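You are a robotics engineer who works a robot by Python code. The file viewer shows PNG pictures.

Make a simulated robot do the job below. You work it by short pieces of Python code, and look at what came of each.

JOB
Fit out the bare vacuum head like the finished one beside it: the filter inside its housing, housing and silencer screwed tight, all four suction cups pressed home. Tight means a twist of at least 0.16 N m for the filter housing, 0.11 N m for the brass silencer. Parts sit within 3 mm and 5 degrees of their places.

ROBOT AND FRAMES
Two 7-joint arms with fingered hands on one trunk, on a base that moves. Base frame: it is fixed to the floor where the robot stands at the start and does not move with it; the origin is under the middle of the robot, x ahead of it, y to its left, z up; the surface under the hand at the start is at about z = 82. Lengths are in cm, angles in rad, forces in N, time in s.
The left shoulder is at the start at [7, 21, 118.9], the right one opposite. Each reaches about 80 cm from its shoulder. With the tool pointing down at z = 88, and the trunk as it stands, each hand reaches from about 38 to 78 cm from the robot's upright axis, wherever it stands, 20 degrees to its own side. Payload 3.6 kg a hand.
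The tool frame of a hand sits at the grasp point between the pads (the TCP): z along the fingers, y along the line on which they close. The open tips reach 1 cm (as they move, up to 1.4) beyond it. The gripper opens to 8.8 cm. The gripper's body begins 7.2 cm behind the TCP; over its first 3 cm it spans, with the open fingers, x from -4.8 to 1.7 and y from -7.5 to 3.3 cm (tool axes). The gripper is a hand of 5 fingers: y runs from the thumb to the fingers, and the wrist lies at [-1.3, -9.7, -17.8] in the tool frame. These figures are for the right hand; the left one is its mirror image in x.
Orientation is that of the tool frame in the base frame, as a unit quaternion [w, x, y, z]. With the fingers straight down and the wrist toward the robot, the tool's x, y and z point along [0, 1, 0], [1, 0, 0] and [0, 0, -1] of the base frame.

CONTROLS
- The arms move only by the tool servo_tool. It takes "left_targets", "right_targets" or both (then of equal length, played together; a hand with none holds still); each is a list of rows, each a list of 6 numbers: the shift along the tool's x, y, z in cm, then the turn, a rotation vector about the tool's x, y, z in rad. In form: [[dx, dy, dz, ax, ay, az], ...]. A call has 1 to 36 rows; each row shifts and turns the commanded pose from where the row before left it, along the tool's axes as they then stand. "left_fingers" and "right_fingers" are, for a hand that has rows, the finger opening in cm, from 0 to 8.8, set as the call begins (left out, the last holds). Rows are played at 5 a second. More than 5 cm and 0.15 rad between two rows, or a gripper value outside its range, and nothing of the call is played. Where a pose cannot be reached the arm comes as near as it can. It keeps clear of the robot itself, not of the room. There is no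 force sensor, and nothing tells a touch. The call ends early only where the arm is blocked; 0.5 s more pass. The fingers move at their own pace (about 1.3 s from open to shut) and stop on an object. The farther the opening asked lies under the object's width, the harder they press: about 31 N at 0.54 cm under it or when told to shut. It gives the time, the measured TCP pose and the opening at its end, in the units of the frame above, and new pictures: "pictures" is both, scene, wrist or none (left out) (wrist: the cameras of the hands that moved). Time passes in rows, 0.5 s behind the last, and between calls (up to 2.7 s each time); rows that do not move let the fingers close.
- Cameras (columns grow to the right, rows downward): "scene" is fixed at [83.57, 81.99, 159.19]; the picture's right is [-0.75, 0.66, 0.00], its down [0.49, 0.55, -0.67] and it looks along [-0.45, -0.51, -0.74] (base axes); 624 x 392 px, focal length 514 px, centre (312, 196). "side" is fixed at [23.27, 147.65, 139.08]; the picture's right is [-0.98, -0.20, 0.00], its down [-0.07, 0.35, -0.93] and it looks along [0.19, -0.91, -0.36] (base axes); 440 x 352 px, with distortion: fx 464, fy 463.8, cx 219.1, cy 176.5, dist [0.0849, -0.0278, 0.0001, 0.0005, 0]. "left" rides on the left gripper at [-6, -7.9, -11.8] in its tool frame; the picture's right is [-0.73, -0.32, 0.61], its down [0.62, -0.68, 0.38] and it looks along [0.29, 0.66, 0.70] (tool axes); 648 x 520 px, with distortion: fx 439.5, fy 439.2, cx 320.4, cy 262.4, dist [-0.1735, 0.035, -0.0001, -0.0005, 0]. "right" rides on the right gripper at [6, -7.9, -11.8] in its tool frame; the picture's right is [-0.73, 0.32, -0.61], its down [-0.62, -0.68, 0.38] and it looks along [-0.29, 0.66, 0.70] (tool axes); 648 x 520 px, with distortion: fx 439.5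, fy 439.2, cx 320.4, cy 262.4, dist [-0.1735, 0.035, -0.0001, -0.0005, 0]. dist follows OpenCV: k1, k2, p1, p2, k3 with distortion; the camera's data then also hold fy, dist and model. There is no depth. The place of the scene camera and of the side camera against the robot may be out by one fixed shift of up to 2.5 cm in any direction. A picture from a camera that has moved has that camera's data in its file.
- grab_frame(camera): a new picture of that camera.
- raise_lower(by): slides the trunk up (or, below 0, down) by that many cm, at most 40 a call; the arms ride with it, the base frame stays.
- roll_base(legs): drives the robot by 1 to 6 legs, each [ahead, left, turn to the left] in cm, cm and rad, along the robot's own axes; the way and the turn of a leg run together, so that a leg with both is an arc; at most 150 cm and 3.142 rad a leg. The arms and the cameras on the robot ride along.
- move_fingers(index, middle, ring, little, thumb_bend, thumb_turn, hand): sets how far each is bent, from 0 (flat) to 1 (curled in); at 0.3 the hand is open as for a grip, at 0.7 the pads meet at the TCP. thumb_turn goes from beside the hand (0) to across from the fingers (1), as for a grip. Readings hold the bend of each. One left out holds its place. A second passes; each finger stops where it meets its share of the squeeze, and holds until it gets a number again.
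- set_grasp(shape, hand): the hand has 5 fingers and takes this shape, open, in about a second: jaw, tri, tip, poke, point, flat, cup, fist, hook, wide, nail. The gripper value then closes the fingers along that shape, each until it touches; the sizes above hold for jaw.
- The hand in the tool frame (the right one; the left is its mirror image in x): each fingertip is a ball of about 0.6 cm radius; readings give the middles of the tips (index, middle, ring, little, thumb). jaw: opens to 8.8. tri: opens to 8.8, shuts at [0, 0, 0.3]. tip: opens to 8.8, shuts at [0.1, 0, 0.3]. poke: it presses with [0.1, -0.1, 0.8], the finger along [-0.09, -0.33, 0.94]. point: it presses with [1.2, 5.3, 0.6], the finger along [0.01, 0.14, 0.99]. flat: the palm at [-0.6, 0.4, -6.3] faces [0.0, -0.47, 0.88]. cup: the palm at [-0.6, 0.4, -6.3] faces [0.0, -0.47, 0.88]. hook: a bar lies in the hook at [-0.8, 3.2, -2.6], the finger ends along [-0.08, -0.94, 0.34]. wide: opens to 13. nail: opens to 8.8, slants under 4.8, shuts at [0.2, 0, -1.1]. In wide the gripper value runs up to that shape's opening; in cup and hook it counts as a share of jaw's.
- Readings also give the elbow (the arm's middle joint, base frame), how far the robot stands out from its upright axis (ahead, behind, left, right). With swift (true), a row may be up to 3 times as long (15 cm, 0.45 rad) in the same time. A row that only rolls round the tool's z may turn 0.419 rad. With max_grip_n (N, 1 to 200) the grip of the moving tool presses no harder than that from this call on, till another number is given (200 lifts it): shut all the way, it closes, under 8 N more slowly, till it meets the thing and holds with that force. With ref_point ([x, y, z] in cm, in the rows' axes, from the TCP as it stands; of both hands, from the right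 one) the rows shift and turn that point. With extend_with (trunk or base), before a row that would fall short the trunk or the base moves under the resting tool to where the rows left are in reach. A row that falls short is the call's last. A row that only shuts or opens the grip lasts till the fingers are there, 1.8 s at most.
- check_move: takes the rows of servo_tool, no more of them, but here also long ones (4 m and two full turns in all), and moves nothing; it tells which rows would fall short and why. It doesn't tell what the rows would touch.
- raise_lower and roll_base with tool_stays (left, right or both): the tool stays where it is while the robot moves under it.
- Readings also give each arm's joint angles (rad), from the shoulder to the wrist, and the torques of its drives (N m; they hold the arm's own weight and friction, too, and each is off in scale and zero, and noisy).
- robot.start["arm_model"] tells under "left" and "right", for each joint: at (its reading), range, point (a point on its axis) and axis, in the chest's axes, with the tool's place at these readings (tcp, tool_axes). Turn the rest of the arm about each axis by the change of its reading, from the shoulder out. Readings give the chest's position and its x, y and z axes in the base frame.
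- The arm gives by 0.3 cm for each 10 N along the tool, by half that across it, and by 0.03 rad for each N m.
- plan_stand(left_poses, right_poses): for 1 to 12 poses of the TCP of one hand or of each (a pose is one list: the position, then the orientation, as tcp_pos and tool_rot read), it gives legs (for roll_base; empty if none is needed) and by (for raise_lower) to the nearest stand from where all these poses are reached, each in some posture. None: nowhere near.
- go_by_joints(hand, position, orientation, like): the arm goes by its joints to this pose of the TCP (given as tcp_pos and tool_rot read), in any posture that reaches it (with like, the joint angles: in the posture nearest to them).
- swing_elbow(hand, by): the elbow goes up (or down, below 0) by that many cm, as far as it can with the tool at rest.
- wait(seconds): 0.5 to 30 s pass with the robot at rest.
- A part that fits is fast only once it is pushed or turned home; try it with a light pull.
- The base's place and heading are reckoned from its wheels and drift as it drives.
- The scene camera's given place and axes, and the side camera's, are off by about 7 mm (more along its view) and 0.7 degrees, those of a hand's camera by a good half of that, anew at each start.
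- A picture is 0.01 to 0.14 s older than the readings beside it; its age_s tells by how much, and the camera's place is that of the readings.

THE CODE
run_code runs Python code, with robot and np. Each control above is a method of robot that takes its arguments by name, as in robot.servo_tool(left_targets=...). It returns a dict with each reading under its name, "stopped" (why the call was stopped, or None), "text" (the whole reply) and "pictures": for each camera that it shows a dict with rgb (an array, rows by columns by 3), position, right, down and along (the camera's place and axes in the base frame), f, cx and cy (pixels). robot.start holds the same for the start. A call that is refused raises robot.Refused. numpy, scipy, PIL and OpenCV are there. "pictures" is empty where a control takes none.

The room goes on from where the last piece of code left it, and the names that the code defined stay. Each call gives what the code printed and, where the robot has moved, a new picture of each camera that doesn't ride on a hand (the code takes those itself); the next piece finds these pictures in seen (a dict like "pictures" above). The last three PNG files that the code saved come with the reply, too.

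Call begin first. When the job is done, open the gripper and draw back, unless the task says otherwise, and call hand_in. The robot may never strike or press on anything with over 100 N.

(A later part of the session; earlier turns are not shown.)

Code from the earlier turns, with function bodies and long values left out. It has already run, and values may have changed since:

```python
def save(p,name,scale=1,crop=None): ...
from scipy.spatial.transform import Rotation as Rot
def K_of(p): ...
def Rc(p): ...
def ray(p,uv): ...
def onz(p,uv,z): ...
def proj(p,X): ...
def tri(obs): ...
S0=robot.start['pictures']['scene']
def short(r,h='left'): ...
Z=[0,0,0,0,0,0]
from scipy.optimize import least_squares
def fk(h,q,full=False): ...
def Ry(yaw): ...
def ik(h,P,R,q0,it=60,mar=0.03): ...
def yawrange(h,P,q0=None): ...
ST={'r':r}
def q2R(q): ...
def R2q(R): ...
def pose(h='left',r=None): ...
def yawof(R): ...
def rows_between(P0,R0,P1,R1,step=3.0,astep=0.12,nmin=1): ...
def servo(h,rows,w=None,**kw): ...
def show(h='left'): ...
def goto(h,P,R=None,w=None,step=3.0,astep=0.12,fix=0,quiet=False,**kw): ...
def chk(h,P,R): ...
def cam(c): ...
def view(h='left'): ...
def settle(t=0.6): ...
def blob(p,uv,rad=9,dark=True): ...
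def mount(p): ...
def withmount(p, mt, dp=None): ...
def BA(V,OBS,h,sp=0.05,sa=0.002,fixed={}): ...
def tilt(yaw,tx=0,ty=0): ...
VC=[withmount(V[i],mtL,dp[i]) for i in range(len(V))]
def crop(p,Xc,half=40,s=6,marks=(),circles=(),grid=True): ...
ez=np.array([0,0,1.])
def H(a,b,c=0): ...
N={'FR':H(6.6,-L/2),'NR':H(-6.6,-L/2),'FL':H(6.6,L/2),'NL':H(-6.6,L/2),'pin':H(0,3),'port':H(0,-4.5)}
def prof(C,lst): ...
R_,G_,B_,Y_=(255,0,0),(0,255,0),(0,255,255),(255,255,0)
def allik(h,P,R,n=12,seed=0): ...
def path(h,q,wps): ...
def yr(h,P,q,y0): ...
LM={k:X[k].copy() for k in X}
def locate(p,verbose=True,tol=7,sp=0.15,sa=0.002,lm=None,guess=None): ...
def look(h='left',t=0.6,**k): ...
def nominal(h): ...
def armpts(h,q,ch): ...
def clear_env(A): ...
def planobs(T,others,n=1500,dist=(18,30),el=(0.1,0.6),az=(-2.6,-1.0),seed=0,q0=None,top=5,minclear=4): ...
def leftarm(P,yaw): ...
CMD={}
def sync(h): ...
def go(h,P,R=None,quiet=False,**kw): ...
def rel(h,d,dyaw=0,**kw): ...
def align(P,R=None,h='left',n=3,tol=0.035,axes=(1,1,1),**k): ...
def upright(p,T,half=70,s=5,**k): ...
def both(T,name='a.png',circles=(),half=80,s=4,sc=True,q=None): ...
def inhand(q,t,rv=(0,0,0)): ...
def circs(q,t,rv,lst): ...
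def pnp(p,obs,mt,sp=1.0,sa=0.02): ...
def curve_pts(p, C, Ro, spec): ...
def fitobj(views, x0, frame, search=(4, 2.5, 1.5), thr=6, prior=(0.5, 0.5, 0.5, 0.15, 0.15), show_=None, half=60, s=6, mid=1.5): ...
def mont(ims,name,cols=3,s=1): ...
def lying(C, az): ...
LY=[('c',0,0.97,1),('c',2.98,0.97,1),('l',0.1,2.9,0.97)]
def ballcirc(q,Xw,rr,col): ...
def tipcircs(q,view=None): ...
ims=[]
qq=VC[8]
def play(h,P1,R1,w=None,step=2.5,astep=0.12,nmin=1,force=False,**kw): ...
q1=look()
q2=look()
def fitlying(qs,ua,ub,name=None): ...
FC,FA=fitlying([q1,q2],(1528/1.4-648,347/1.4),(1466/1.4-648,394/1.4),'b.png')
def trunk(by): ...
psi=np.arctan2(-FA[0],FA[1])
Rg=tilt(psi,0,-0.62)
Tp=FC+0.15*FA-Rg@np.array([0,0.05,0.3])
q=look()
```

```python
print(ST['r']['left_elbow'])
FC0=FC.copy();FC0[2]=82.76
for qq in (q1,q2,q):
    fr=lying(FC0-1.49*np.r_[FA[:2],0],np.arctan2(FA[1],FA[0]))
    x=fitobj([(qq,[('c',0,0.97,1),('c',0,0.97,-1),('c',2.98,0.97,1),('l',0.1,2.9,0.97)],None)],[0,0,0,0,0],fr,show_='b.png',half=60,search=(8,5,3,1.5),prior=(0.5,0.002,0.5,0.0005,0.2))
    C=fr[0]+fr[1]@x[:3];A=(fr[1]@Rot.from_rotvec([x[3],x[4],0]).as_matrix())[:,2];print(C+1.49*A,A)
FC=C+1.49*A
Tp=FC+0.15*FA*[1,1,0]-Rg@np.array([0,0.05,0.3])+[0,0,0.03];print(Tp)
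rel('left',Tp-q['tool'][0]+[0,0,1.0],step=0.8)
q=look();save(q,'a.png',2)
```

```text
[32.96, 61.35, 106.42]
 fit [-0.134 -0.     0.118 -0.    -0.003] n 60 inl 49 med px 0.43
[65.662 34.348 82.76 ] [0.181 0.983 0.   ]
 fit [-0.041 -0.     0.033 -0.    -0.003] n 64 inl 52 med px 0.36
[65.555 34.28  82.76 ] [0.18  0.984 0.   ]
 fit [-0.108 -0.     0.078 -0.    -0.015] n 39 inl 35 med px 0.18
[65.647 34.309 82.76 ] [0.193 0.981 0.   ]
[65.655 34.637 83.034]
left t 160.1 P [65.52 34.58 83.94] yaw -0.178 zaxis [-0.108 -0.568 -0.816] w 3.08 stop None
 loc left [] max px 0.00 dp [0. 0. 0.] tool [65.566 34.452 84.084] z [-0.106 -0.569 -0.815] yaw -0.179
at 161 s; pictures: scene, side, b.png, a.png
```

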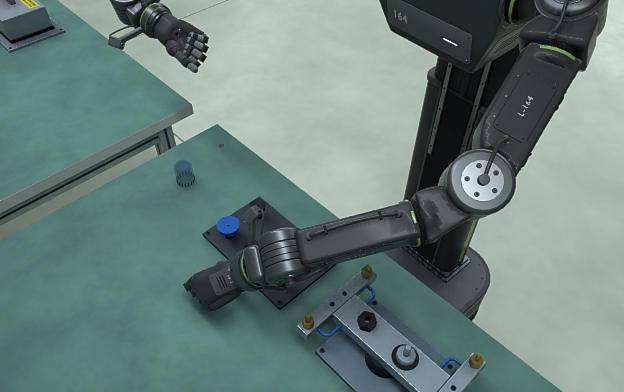

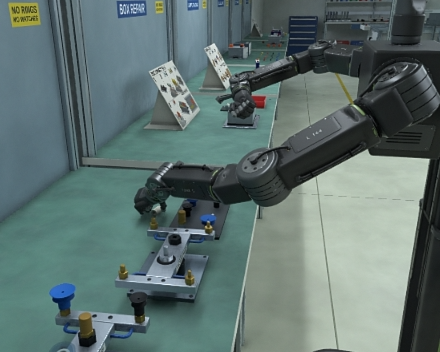

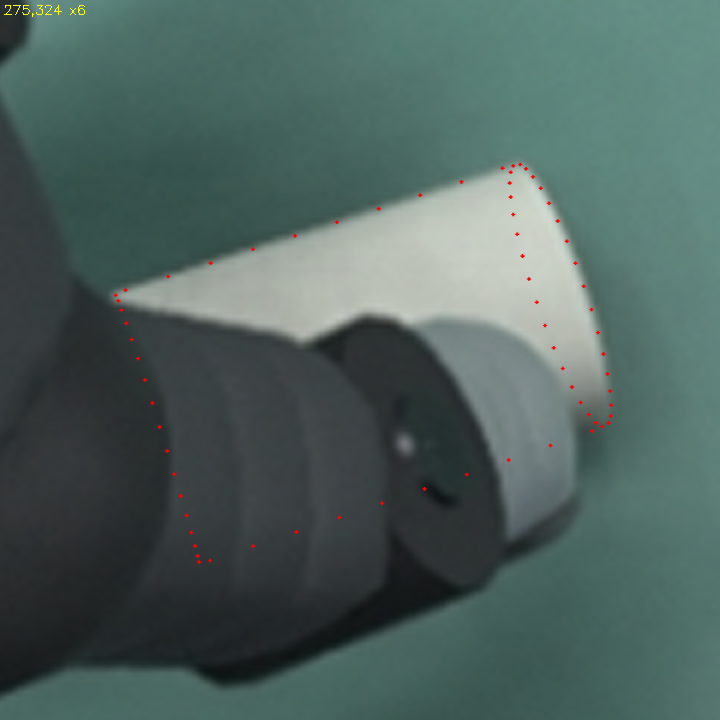

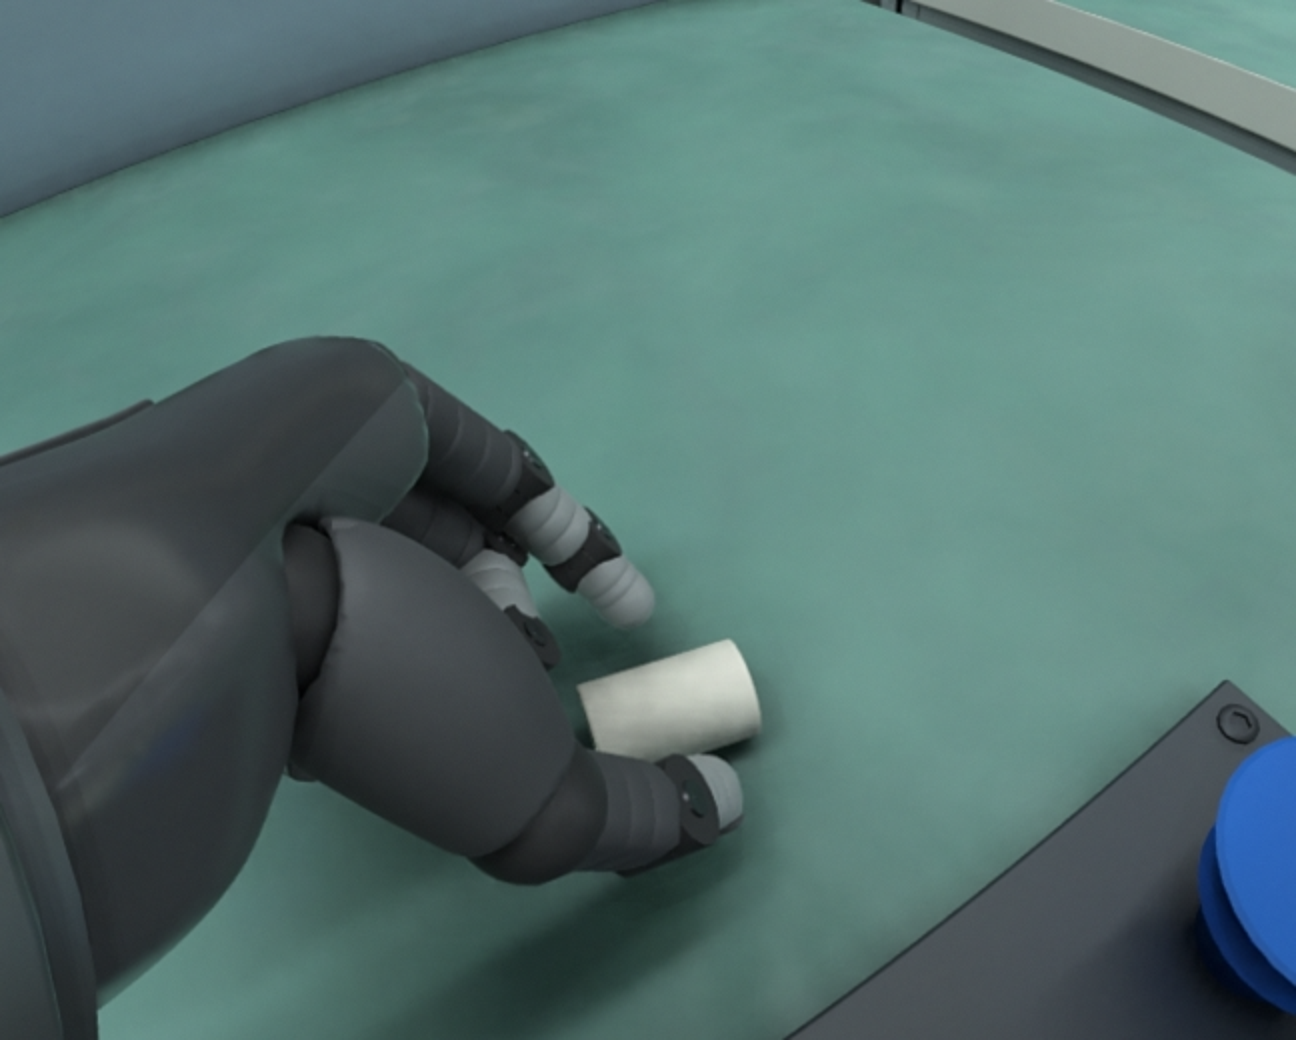

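```python
def fitL(qq,FC0,FA,zfix=True,name=None):
    fr=lying(FC0-1.49*np.r_[FA[:2],0],np.arctan2(FA[1],FA[0]))
    x=fitobj([(qq,[('c',0,0.97,1),('c',2.98,0.97,1),('l',0.1,2.9,0.97)],None)],[0,0,0,0,0],fr,show_=name,half=75,search=(8,5,3,1.5),prior=(0.5,0.002,0.5,0.0005,0.2) if zfix else (0.3,0.2,0.3,0.2,0.2))
    C=fr[0]+fr[1]@x[:3];A=(fr[1]@Rot.from_rotvec([x[3],x[4],0]).as_matrix())[:,2];P,R=qq['tool'];print('  centre',C+1.49*A,A,'in tool',R.T@(C+1.49*A-P),R.T@A);return C+1.49*A,A
FC,FA=fitL(q,FC,A)
Tp=FC+0.15*FA*[1,1,0]-Rg@np.array([0,0.05,0.3])
rel('left',Tp-q['tool'][0],step=0.5)
q=look();FC,FA=fitL(q,FC,FA,name='a.png')
r=servo('left',[Z]*3,w=1.55,max_grip_n=5);show();print(r['left_fingertips'])
q=look();FC,FA=fitL(q,FC,FA,False,name='b.png')
rel('left',[0,0,0.8],step=0.4);settle(2)
q=look();FC,FA=fitL(q,FC+[0,0,0.8],FA,False,name='c.png');show();print(ST['r']['left_fingertips'])
```

```text
fit [-0.106  0.    -0.166 -0.    -0.007] n 46 inl 28 med px 0.46
  centre [65.73  34.124 82.76 ] [0.2  0.98 0.  ] in tool [0.526 0.224 1.249] [ 0.815  0.023 -0.579]
left t 161.9 P [65.88 34.62 82.98] yaw -0.178 zaxis [-0.108 -0.568 -0.816] w 3.1 stop None
 loc left [] max px 0.00 dp [0. 0. 0.] tool [65.762 34.535 83.034] z [-0.108 -0.569 -0.815] yaw -0.179
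 fit [0.002 0.    0.084 0.    0.025] n 46 inl 39 med px 0.28
  centre [65.707 34.214 82.76 ] [ 0.175  0.985 -0.   ] in tool [-0.107  0.005  0.412] [ 0.815 -0.003 -0.579]
left t 163.7 P [65.91 34.63 82.95] yaw -0.178 zaxis [-0.108 -0.568 -0.816] w 1.85 stop None
[[-0.2, 1.32, 0.33], [0.7, -0.31, -4.39], [2.05, -0.51, -5.05], [3.01, -0.69, -5.43], [-0.07, -1.46, 0.18]]
 loc left [] max px 0.00 dp [0. 0. 0.] tool [65.776 34.593 83.005] z [-0.108 -0.568 -0.816] yaw -0.179
 fit [-0.074  0.132  0.05  -0.02  -0.016] n 39 inl 38 med px 0.06
  centre [65.812 34.246 82.921] [0.191 0.981 0.02 ] in tool [-0.226  0.097  0.262] [ 0.804  0.013 -0.594]
left t 165.8 P [65.77 34.44 83.64] yaw -0.178 zaxis [-0.108 -0.568 -0.816] w 1.67 stop None
 loc left [] max px 0.00 dp [0. 0. 0.] tool [65.749 34.647 83.808] z [-0.108 -0.569 -0.815] yaw -0.178
 fit [ 0.08  -0.11   0.112 -0.024 -0.036] n 41 inl 38 med px 0.06
  centre [65.807 34.359 83.647] [0.226 0.974 0.024] in tool [-0.13   0.109  0.289] [ 0.8    0.05  -0.598]
left t 168.4 P [65.64 34.61 83.78] yaw -0.178 zaxis [-0.108 -0.568 -0.816] w 1.7 stop None
[[-0.04, 1.28, 0.33], [0.71, -0.28, -4.55], [2.09, -0.52, -5.14], [3.12, -0.64, -5.6], [0.05, -1.34, 0.21]]
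at 168 s; pictures: scene, side, a.png, b.png, c.png
```

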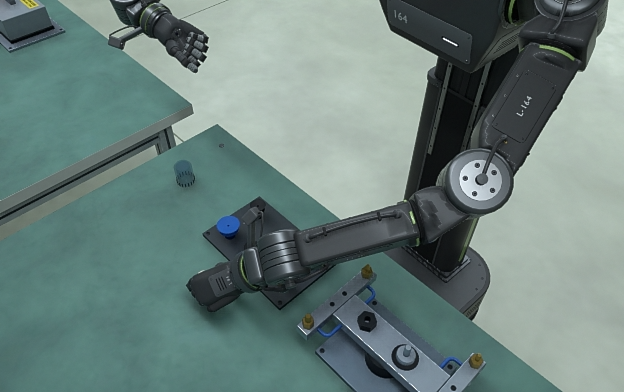

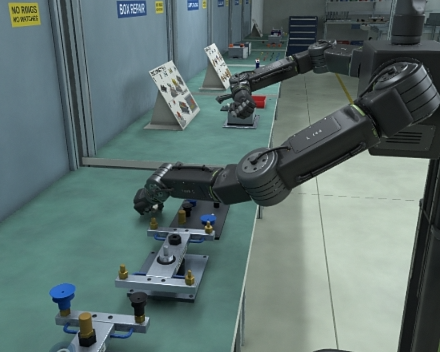

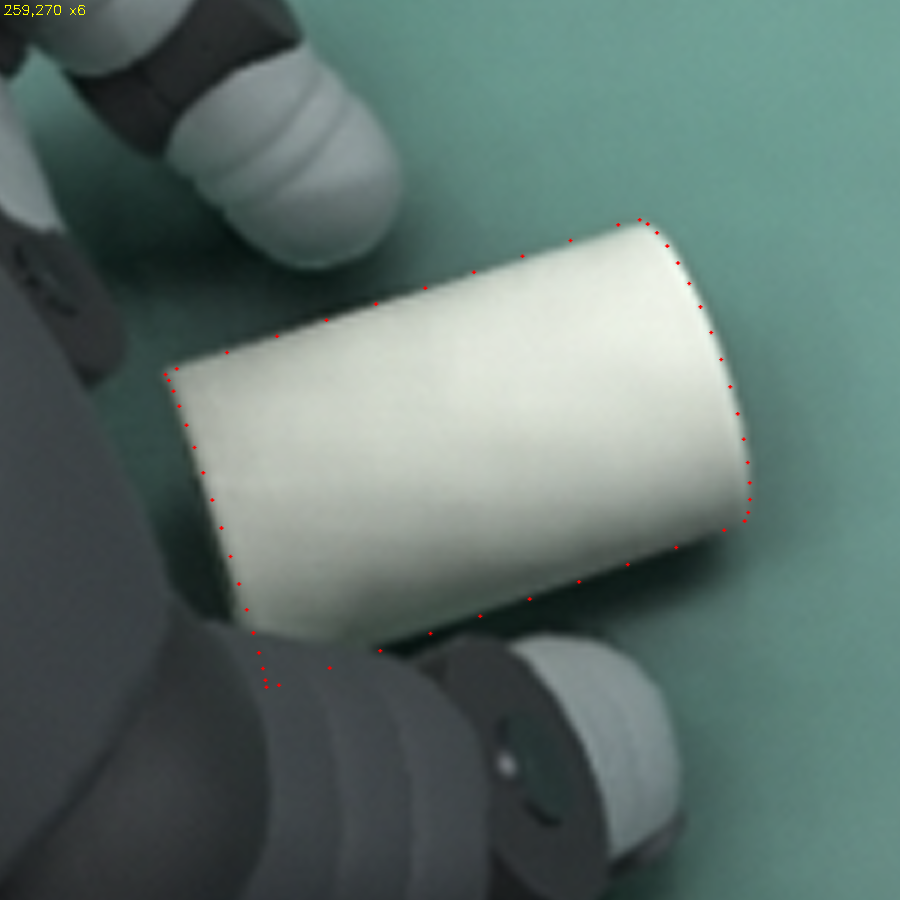

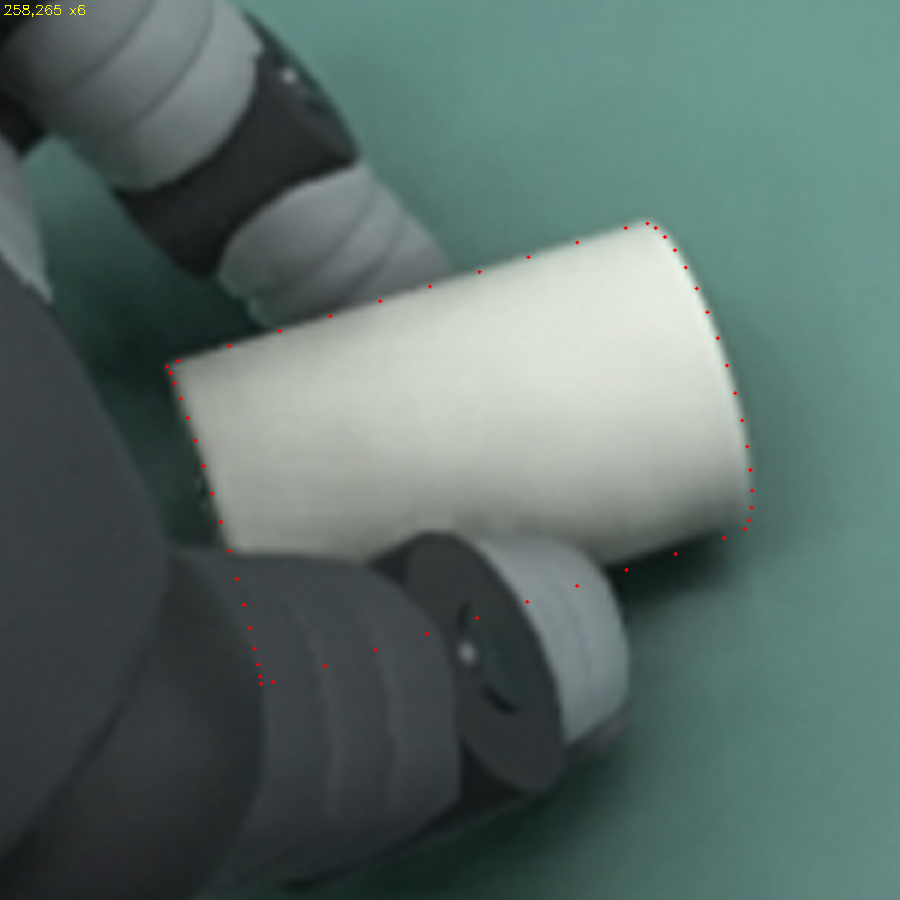

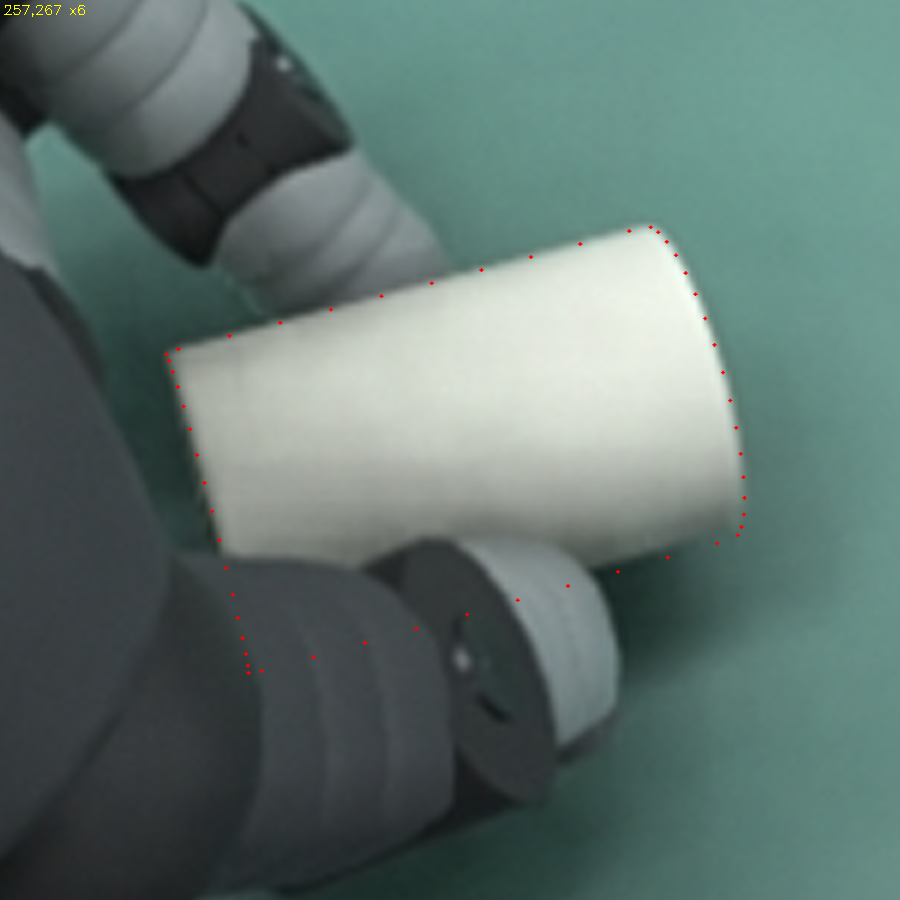

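```python
for k in range(2):
    settle(4);q=look(verbose=False);FC,FA=fitL(q,FC,FA,False,name='c.png');show();print(ST['r']['left_fingertips'][0],ST['r']['left_fingertips'][4])
ch=np.array(ST['r']['chest position'])
for psi2 in(-0.6,-1.0,-1.3,-1.6):
    R2=tilt(psi2,0,0.93);P2=np.r_[N['pin'][:2],91]
    qq=np.array(ST['r']['left_joint angles']);P0,R0=CMD['left'];ok=True
    for s in np.linspace(0,1,15):
        qq,o_=ik('left',(P0+[0,0,14])*(1-s)+P2*s-ch,R0@Rot.from_rotvec(s*Rot.from_matrix(R0.T@R2).as_rotvec()).as_matrix(),qq);ok&=o_
    A_=armpts('left',qq,ch);print(psi2,ok,np.round(qq,2),'elbow',A_[5],'wrist',A_[12],'cam',A_[18])
```

```text
fit [-0.039 -0.016 -0.017 -0.02   0.018] n 39 inl 38 med px 0.05
  centre [65.814 34.34  83.661] [0.208 0.978 0.02 ] in tool [-0.153  0.12   0.288] [ 0.803  0.031 -0.595]
left t 173.0 P [65.64 34.61 83.78] yaw -0.178 zaxis [-0.108 -0.568 -0.816] w 1.68 stop None
[-0.04, 1.28, 0.33] [0.05, -1.34, 0.21]
 fit [-0.049 -0.004 -0.012 -0.024  0.026] n 41 inl 40 med px 0.06
  centre [65.823 34.326 83.692] [0.183 0.983 0.024] in tool [-0.181  0.131  0.269] [ 0.801  0.006 -0.598]
left t 177.6 P [65.64 34.61 83.78] yaw -0.178 zaxis [-0.108 -0.568 -0.816] w 1.69 stop None
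[-0.04, 1.28, 0.33] [-0.17, -1.4, 0.2]
-0.6 True [ 1.03  1.22 -1.61  2.06 -0.08 -1.03  0.6 ] elbow [ 18.501  81.169 114.758   6.5  ] wrist [ 36.473  61.526 102.684   6.   ] cam [38.211 60.877 93.245  3.   ]
-1.0 True [ 0.81  1.37 -1.38  2.01 -0.14 -0.47  0.42] elbow [ 14.051  82.828 115.97    6.5  ] wrist [ 35.502  68.057 102.684   6.   ] cam [36.85  66.783 93.245  3.   ]
-1.3 True [ 0.72  1.41 -1.27  1.88  0.43 -0.04 -0.3 ] elbow [ 12.919  83.178 116.601   6.5  ] wrist [ 36.503  72.921 102.684   6.   ] cam [37.414 71.306 93.245  3.   ]
-1.6 True [ 0.37  1.34 -0.79  1.69  2.48 -0.45 -2.54] elbow [ 12.452  82.698 113.955   6.5  ] wrist [ 38.892  77.274 102.686   6.   ] cam [39.287 75.46  93.247  3.   ]
at 178 s; pictures: scene, side, c.png
```

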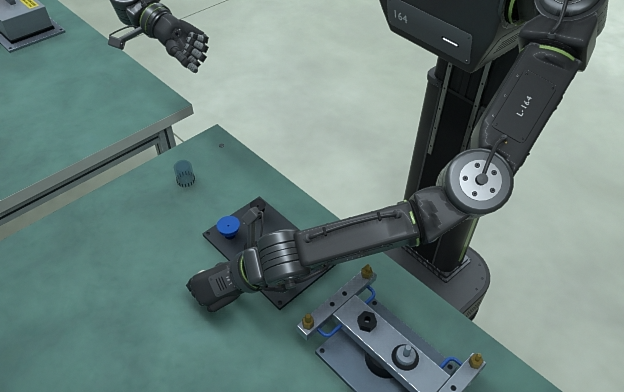

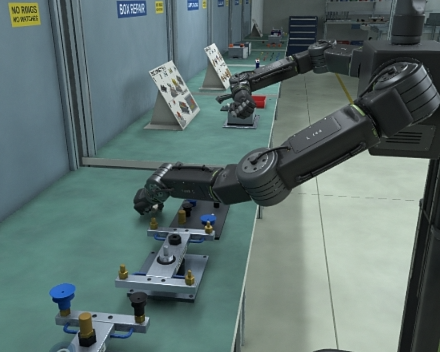

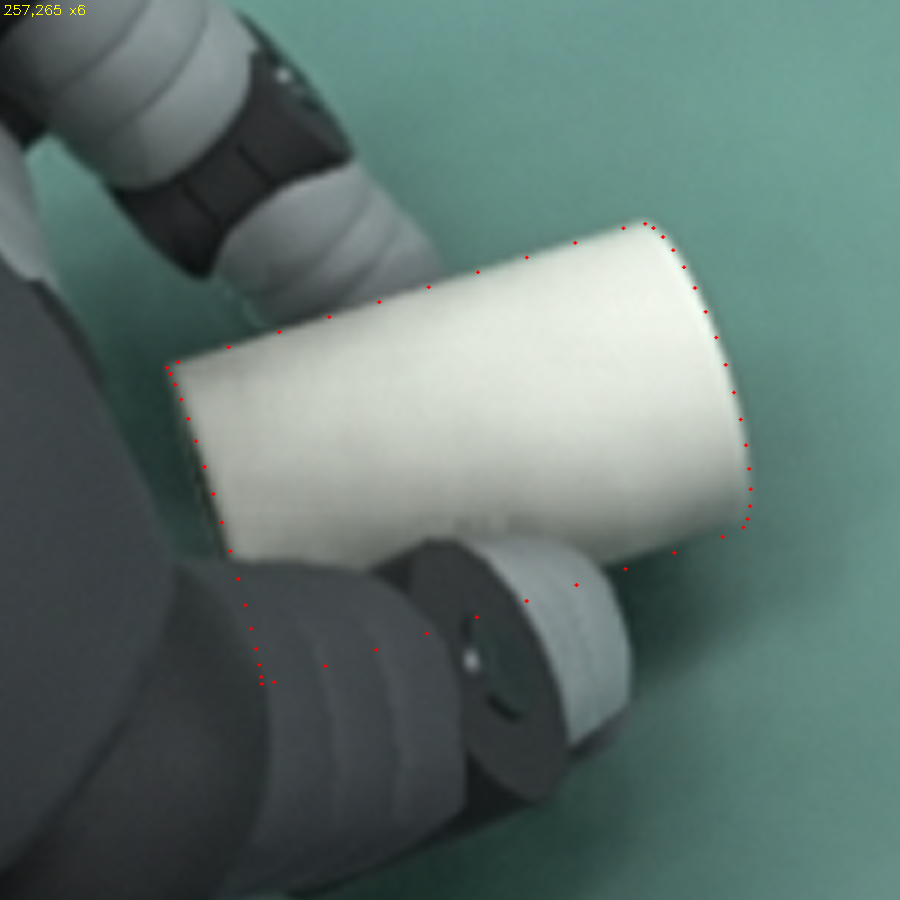

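```python
tF=np.array([-0.16,0.12,0.28]);aF=np.array([0.802,0.025,-0.597])
def fitH(views,t,a,name=None,specs=None,**k):
    q=views[0];P,R=q['tool'];a=np.array(a)/np.linalg.norm(a)
    z=-a;x=np.cross([0,1,0],z);x/=np.linalg.norm(x);Ro=np.c_[x,np.cross(z,x),z]
    fr=(P+R@(t+1.49*a),R@Ro)
    sp=specs or [('c',0,0.97,1),('c',2.98,0.97,1),('l',0.1,2.9,0.97)]
    x=fitobj([(v,sp,None) for v in views],[0]*5,fr,show_=name,half=80,s=5,search=(6,4,2.5,1.5),prior=(0.2,0.2,0.2,0.1,0.1),**k)
    C=fr[0]+fr[1]@x[:3];A=(fr[1]@Rot.from_rotvec([x[3],x[4],0]).as_matrix())[:,2]
    print('  bottom',C+2.98*A,'down',A,'in tool',R.T@(C+1.49*A-P),-R.T@A);return R.T@(C+1.49*A-P),-R.T@A,C+2.98*A,A
rel('left',[-1,2,9.5],step=1.2)
R2=tilt(-0.8,0,0.93)
go('left',CMD['left'][0]+[-1,3,0],R2,astep=0.07)
q=look();tF,aF,_,_=fitH([q],tF,aF,'a.png')
print(ST['r']['left_joint angles'])
```

```text
left t 180.0 P [64.76 36.4  93.19] yaw -0.177 zaxis [-0.107 -0.567 -0.817] w 1.61 stop None
left t 185.3 P [63.67 39.4  93.2 ] yaw -0.800 zaxis [ 0.573  0.559 -0.599] w 1.64 stop None
 loc left [] max px 0.00 dp [0. 0. 0.] tool [63.783 39.647 93.157] z [ 0.573  0.558 -0.601] yaw -0.802
 fit [ 0.317  0.165  0.075 -0.028  0.01 ] n 35 inl 32 med px 0.10
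  bottom [64.342 39.74  91.289] down [ 0.003  0.004 -1.   ] in tool [-0.026  0.325  0.593] [ 0.796 -0.003 -0.605]
[1.302, 0.38, -1.744, 1.567, 0.182, -1.169, 0.515]
at 186 s; pictures: scene, side, a.png
```

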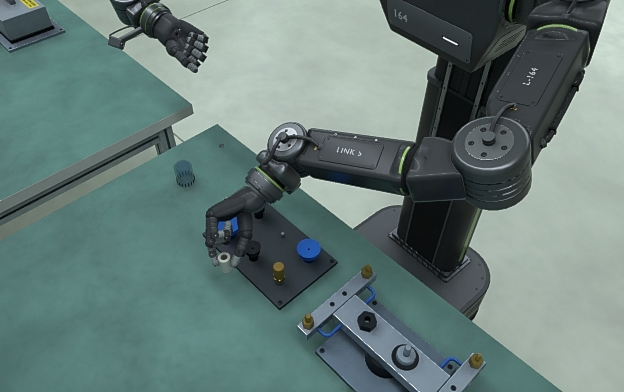

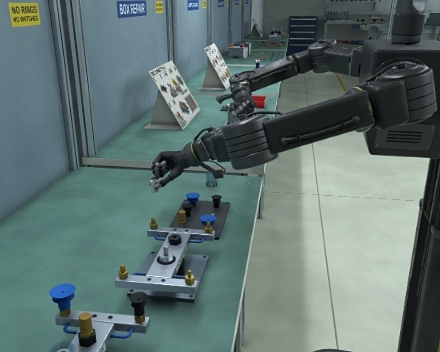

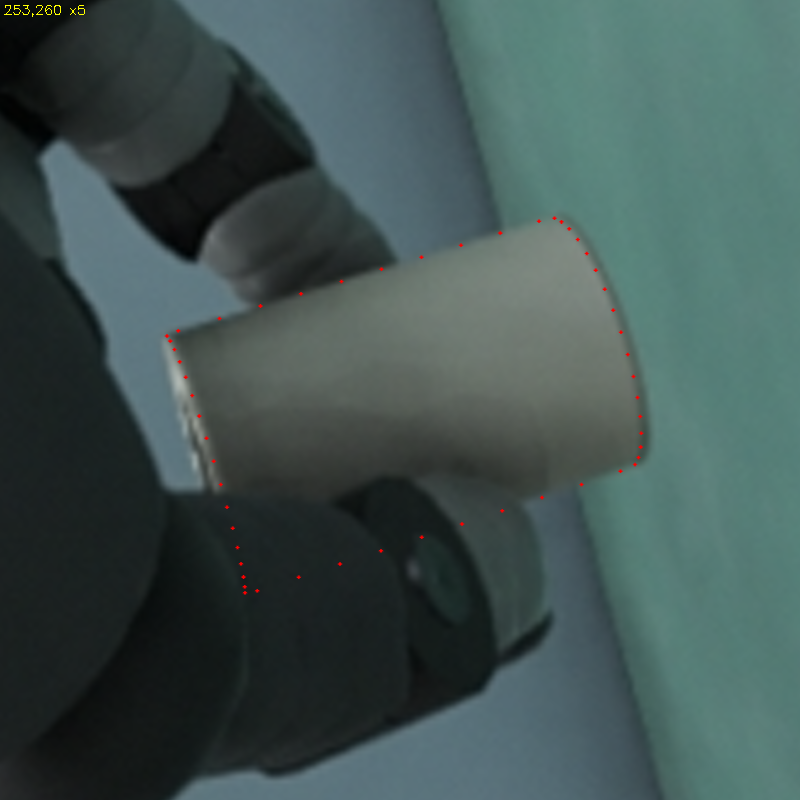

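```python
rel('left',[0,0,3.5],step=1.2)
go('left',np.r_[N['pin'][:2]-[0.3,0],96.7],R2,step=1.8)
go('left',np.r_[N['pin'][:2]-[0.3,0],94.2],R2,step=1)
q=look();save(q,'a.png',2)
cl=dict(bA=(228,225.3),bB=(308.6,249),kA=(257.6,205.6),kB=(252.3,247.5),h1=(331.6,303.7),h2=(344,293.2),h4=(453,387.5),b1=(321.8,350.2),b2=(374,302.5),b4=(450,366))
ob_=[]
for n,uv in cl.items():
    b=blob(S0,uv,4);print(n,uv,b)
    if b is not None and np.linalg.norm(b-uv)<1.2: ob_.append((LM[n],b))
def fixcam(p0,obs,sp=2.0,sa=0.015):
    def mk(x):
        p=dict(p0);p['position']=np.array(p0['position'])+x[:3];p['right'],p['down'],p['along']=Rc(p0)@Rot.from_rotvec(x[3:]).as_matrix();return p
    s=least_squares(lambda x:np.r_[np.concatenate([(proj(mk(x),Xn)-b)/0.15 for Xn,b in obs]),x[:3]/sp,x[3:]/sa],np.zeros(6),loss='soft_l1');print(s.x,np.round(s.fun[:-6]*0.15,2))
    p=mk(s.x);return {k:p[k] for k in('position','right','down','along')}
SC=fixcam(S0,ob_)
def scene():
    p=cam('scene');p.update(SC);return p
ps=scene()
FILs=[('c',0,0.97,0),('c',0,0.54,0),('c',2.98,0.97,1),('l',0.1,2.9,0.97)]
P,R=q['tool'];Ct=P+R@np.array([-0.16,0.12,0.28])+1.49*ez
save(crop(ps,Ct-2*ez,30,14,circles=[(Ct,0.97),(N['pin']+0.1*ez,2.0)]),'b.png')
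```

```text
left t 187.8 P [63.95 39.42 96.77] yaw -0.802 zaxis [ 0.572  0.558 -0.601] w 1.64 stop None
left t 192.5 P [51.72 67.07 96.54] yaw -0.802 zaxis [ 0.572  0.558 -0.601] w 1.62 stop None
left t 193.6 P [51.56 67.06 94.33] yaw -0.799 zaxis [ 0.571  0.561 -0.6  ] w 1.62 stop None
 loc left ['h3', 'h4'] max px 0.09 dp [-0.021 -0.005 -0.052] tool [51.575 67.147 94.207] z [ 0.573  0.557 -0.601] yaw -0.803
bA (228, 225.3) [227.777 225.08 ]
bB (308.6, 249) [308.332 248.796]
kA (257.6, 205.6) [257.284 205.519]
kB (252.3, 247.5) [252.098 247.557]
h1 (331.6, 303.7) [331.69  303.646]
h2 (344, 293.2) [344.045 293.047]
h4 (453, 387.5) [452.894 387.59 ]
b1 (321.8, 350.2) [321.668 350.043]
b2 (374, 302.5) [373.993 302.512]
b4 (450, 366) [449.469 366.393]
[ 0.791  0.932 -0.612 -0.007 -0.008 -0.011] [-0.09  0.05  0.08 -0.02 -0.14  0.    0.06 -0.06  0.01  0.05  0.08  0.03 -0.2  -0.11 -0.07 -0.01  0.16 -0.04  0.05  0.1 ]
at 194 s; pictures: scene, side, a.png, b.png
```

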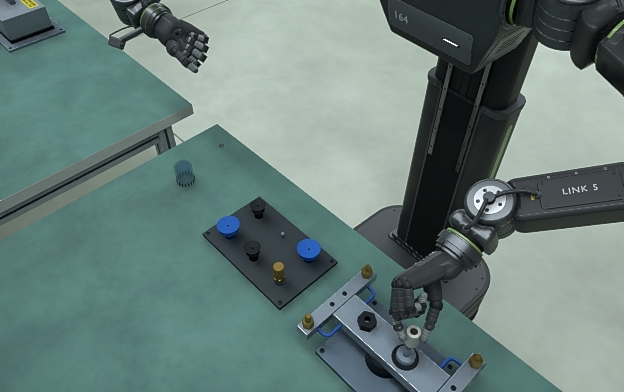

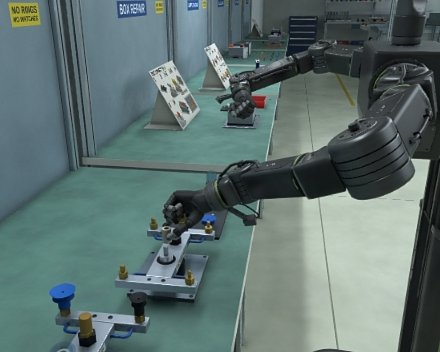

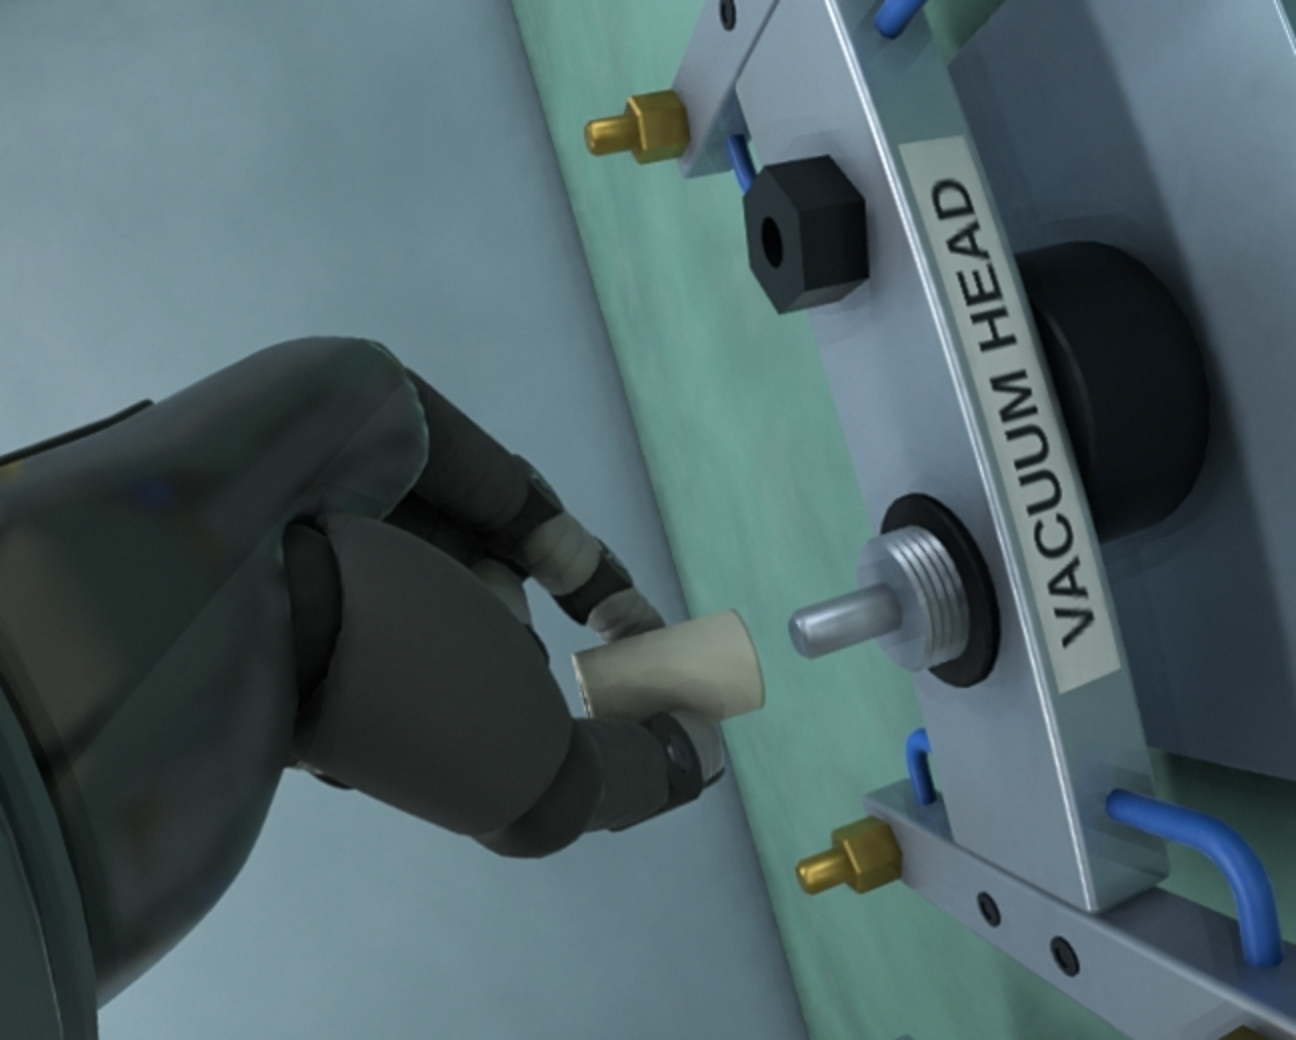

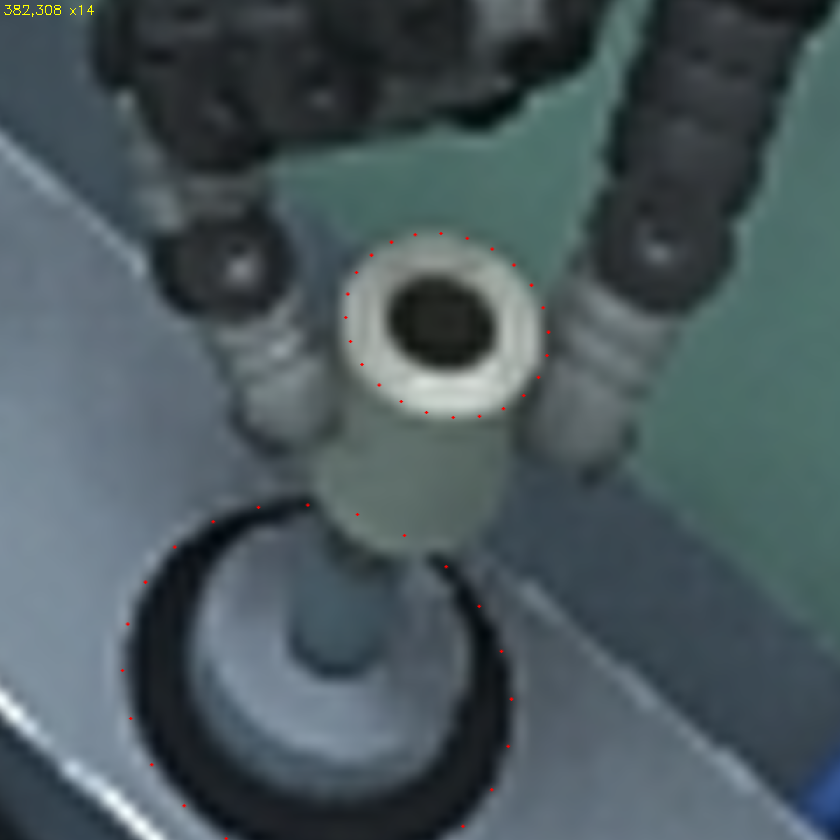

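```python
def fitW(views,C,A=-ez,name=None,prior=(0.3,0.3,0.3,0.1,0.1),search=(5,3,2,1.5),**k):
    # C: top centre in the world, A: axis pointing down
    z=np.array(A)/np.linalg.norm(A);x=np.cross([1,0,0],z);x/=np.linalg.norm(x);Ro=np.c_[x,np.cross(z,x),z];fr=(np.array(C,float),Ro)
    x=fitobj([(v,sp,None) for v,sp in views],[0]*5,fr,show_=name,search=search,prior=prior,**k)
    return fr[0]+fr[1]@x[:3],(fr[1]@Rot.from_rotvec([x[3],x[4],0]).as_matrix())[:,2]
FILh=[('c',0,0.97,1),('c',2.98,0.97,1),('l',0.1,2.9,0.97)]
def filt(name='a.png'):
    q=look();ps=scene();P,R=q['tool']
    C,A=fitW([(q,FILh),(ps,FILs)],P+R@(tF+1.49*aF),-R@aF,name,search=(3,2,1.5),half=90,s=5,mid=2.5)
    B=C+2.98*A;print('  top',C,'axis',A,'bottom',B,'off',B-N['pin'],'in tool',R.T@(C+1.49*A-P),-R.T@A,'w',ST['r']['left_width']);return C,A,B
tF=np.array([-0.16,0.12,0.28])
C,A,B=filt()
d=np.r_[N['pin'][:2],91.5]-B;print(d)
rel('left',d,step=0.5)
C,A,B=filt()
```

```text
loc left ['h3', 'h4'] max px 0.09 dp [-0.025 -0.007 -0.055] tool [51.57  67.146 94.214] z [ 0.573  0.557 -0.601] yaw -0.803
 fit [-0.018  0.033  0.022 -0.004  0.031] n 143 inl 131 med px 0.22
  top [51.774 67.124 95.386] axis [ 0.006  0.035 -0.999] bottom [51.793 67.229 92.408] off [-0.305  0.045  4.37 ] in tool [-0.148  0.127  0.33 ] [ 0.781  0.016 -0.624] w 1.62
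[ 0.305 -0.045 -0.908]
left t 195.6 P [51.96 67.15 93.31] yaw -0.801 zaxis [ 0.571  0.559 -0.601] w 1.62 stop None
 loc left ['h3', 'h4'] max px 0.08 dp [-0.015  0.039 -0.024] tool [51.902 67.133 93.306] z [ 0.574  0.557 -0.601] yaw -0.804
 fit [-0.007  0.061  0.008 -0.019  0.032] n 154 inl 129 med px 0.27
  top [52.134 67.122 94.491] axis [ 0.022  0.037 -0.999] bottom [52.198 67.234 91.514] off [0.1   0.05  3.476] in tool [-0.109  0.152  0.359] [ 0.774  0.007 -0.633] w 1.62
at 196 s; pictures: scene, side, a.png
```

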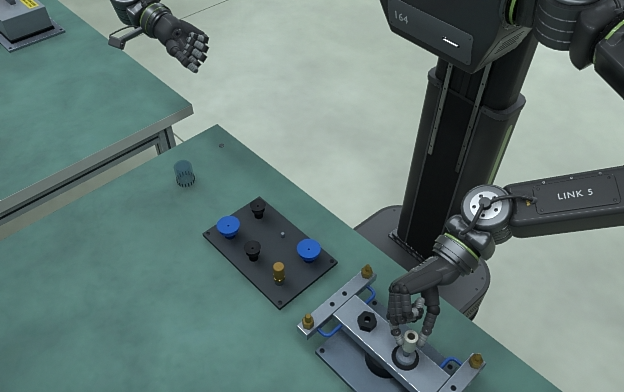

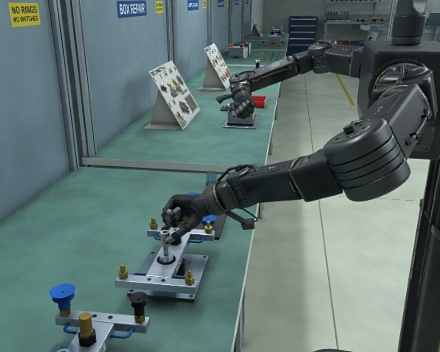

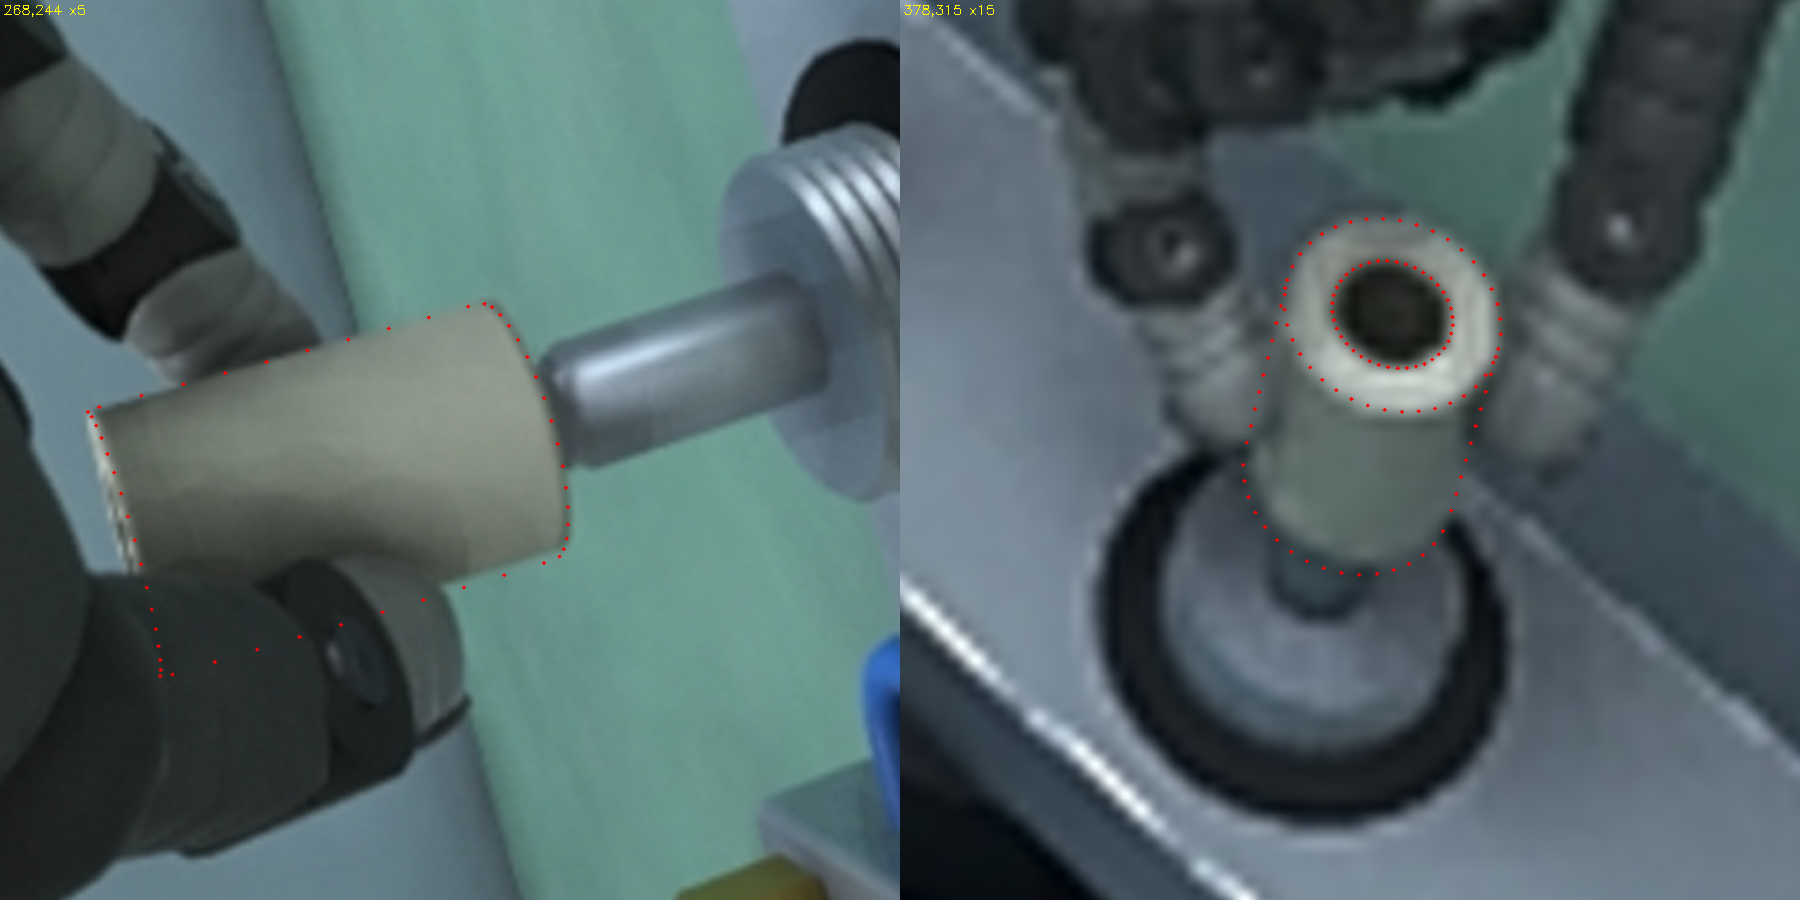

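```python
def straighten(A,pivot,q_tool,d=(0,0,0),**k):
    rv=np.cross(A,-ez);dR=Rot.from_rotvec(rv).as_matrix();P0,R0=CMD['left']
    shift=dR@(q_tool-pivot)+pivot-q_tool
    return go('left',P0+shift+np.array(d),dR@R0,**k)
tF=np.array([-0.12,0.15,0.35]);aF=np.array([0.776,0.01,-0.63])
straighten(A,B,pose()[0],[-0.07,-0.05,-0.2])
C,A,B=filt()
rel('left',np.r_[(N['pin']-B)[:2]*0.7,-1.0],step=0.25)
C,A,B=filt()
```

```text
left t 196.9 P [51.92 66.99 93.05] yaw -0.803 zaxis [ 0.562  0.534 -0.631] w 1.62 stop None
 loc left ['h3', 'h4'] max px 0.10 dp [ 0.103 -0.094  0.009] tool [51.933 67.189 93.099] z [ 0.562  0.535 -0.631] yaw -0.804
 fit [-0.004  0.019 -0.025 -0.041  0.006] n 138 inl 127 med px 0.27
  top [52.201 67.21  94.301] axis [ 0.04   0.007 -0.999] bottom [52.319 67.23  91.324] off [0.221 0.047 3.286] in tool [-0.062  0.202  0.381] [ 0.754 -0.014 -0.656] w 1.62
left t 198.9 P [51.84 67.05 92.06] yaw -0.804 zaxis [ 0.561  0.535 -0.632] w 1.62 stop None
 loc left ['h1', 'h3', 'h4'] max px 0.15 dp [-0.014  0.023 -0.055] tool [51.773 67.118 92.115] z [ 0.562  0.536 -0.63 ] yaw -0.803
 fit [-0.052 -0.036 -0.01  -0.     0.03 ] n 148 inl 137 med px 0.32
  top [51.987 67.089 93.301] axis [-0.001  0.032 -0.999] bottom [51.983 67.184 90.322] off [-0.115  0.001  2.284] in tool [-0.132  0.131  0.32 ] [ 0.763  0.031 -0.646] w 1.62
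at 199 s; pictures: scene, side, a.png
```

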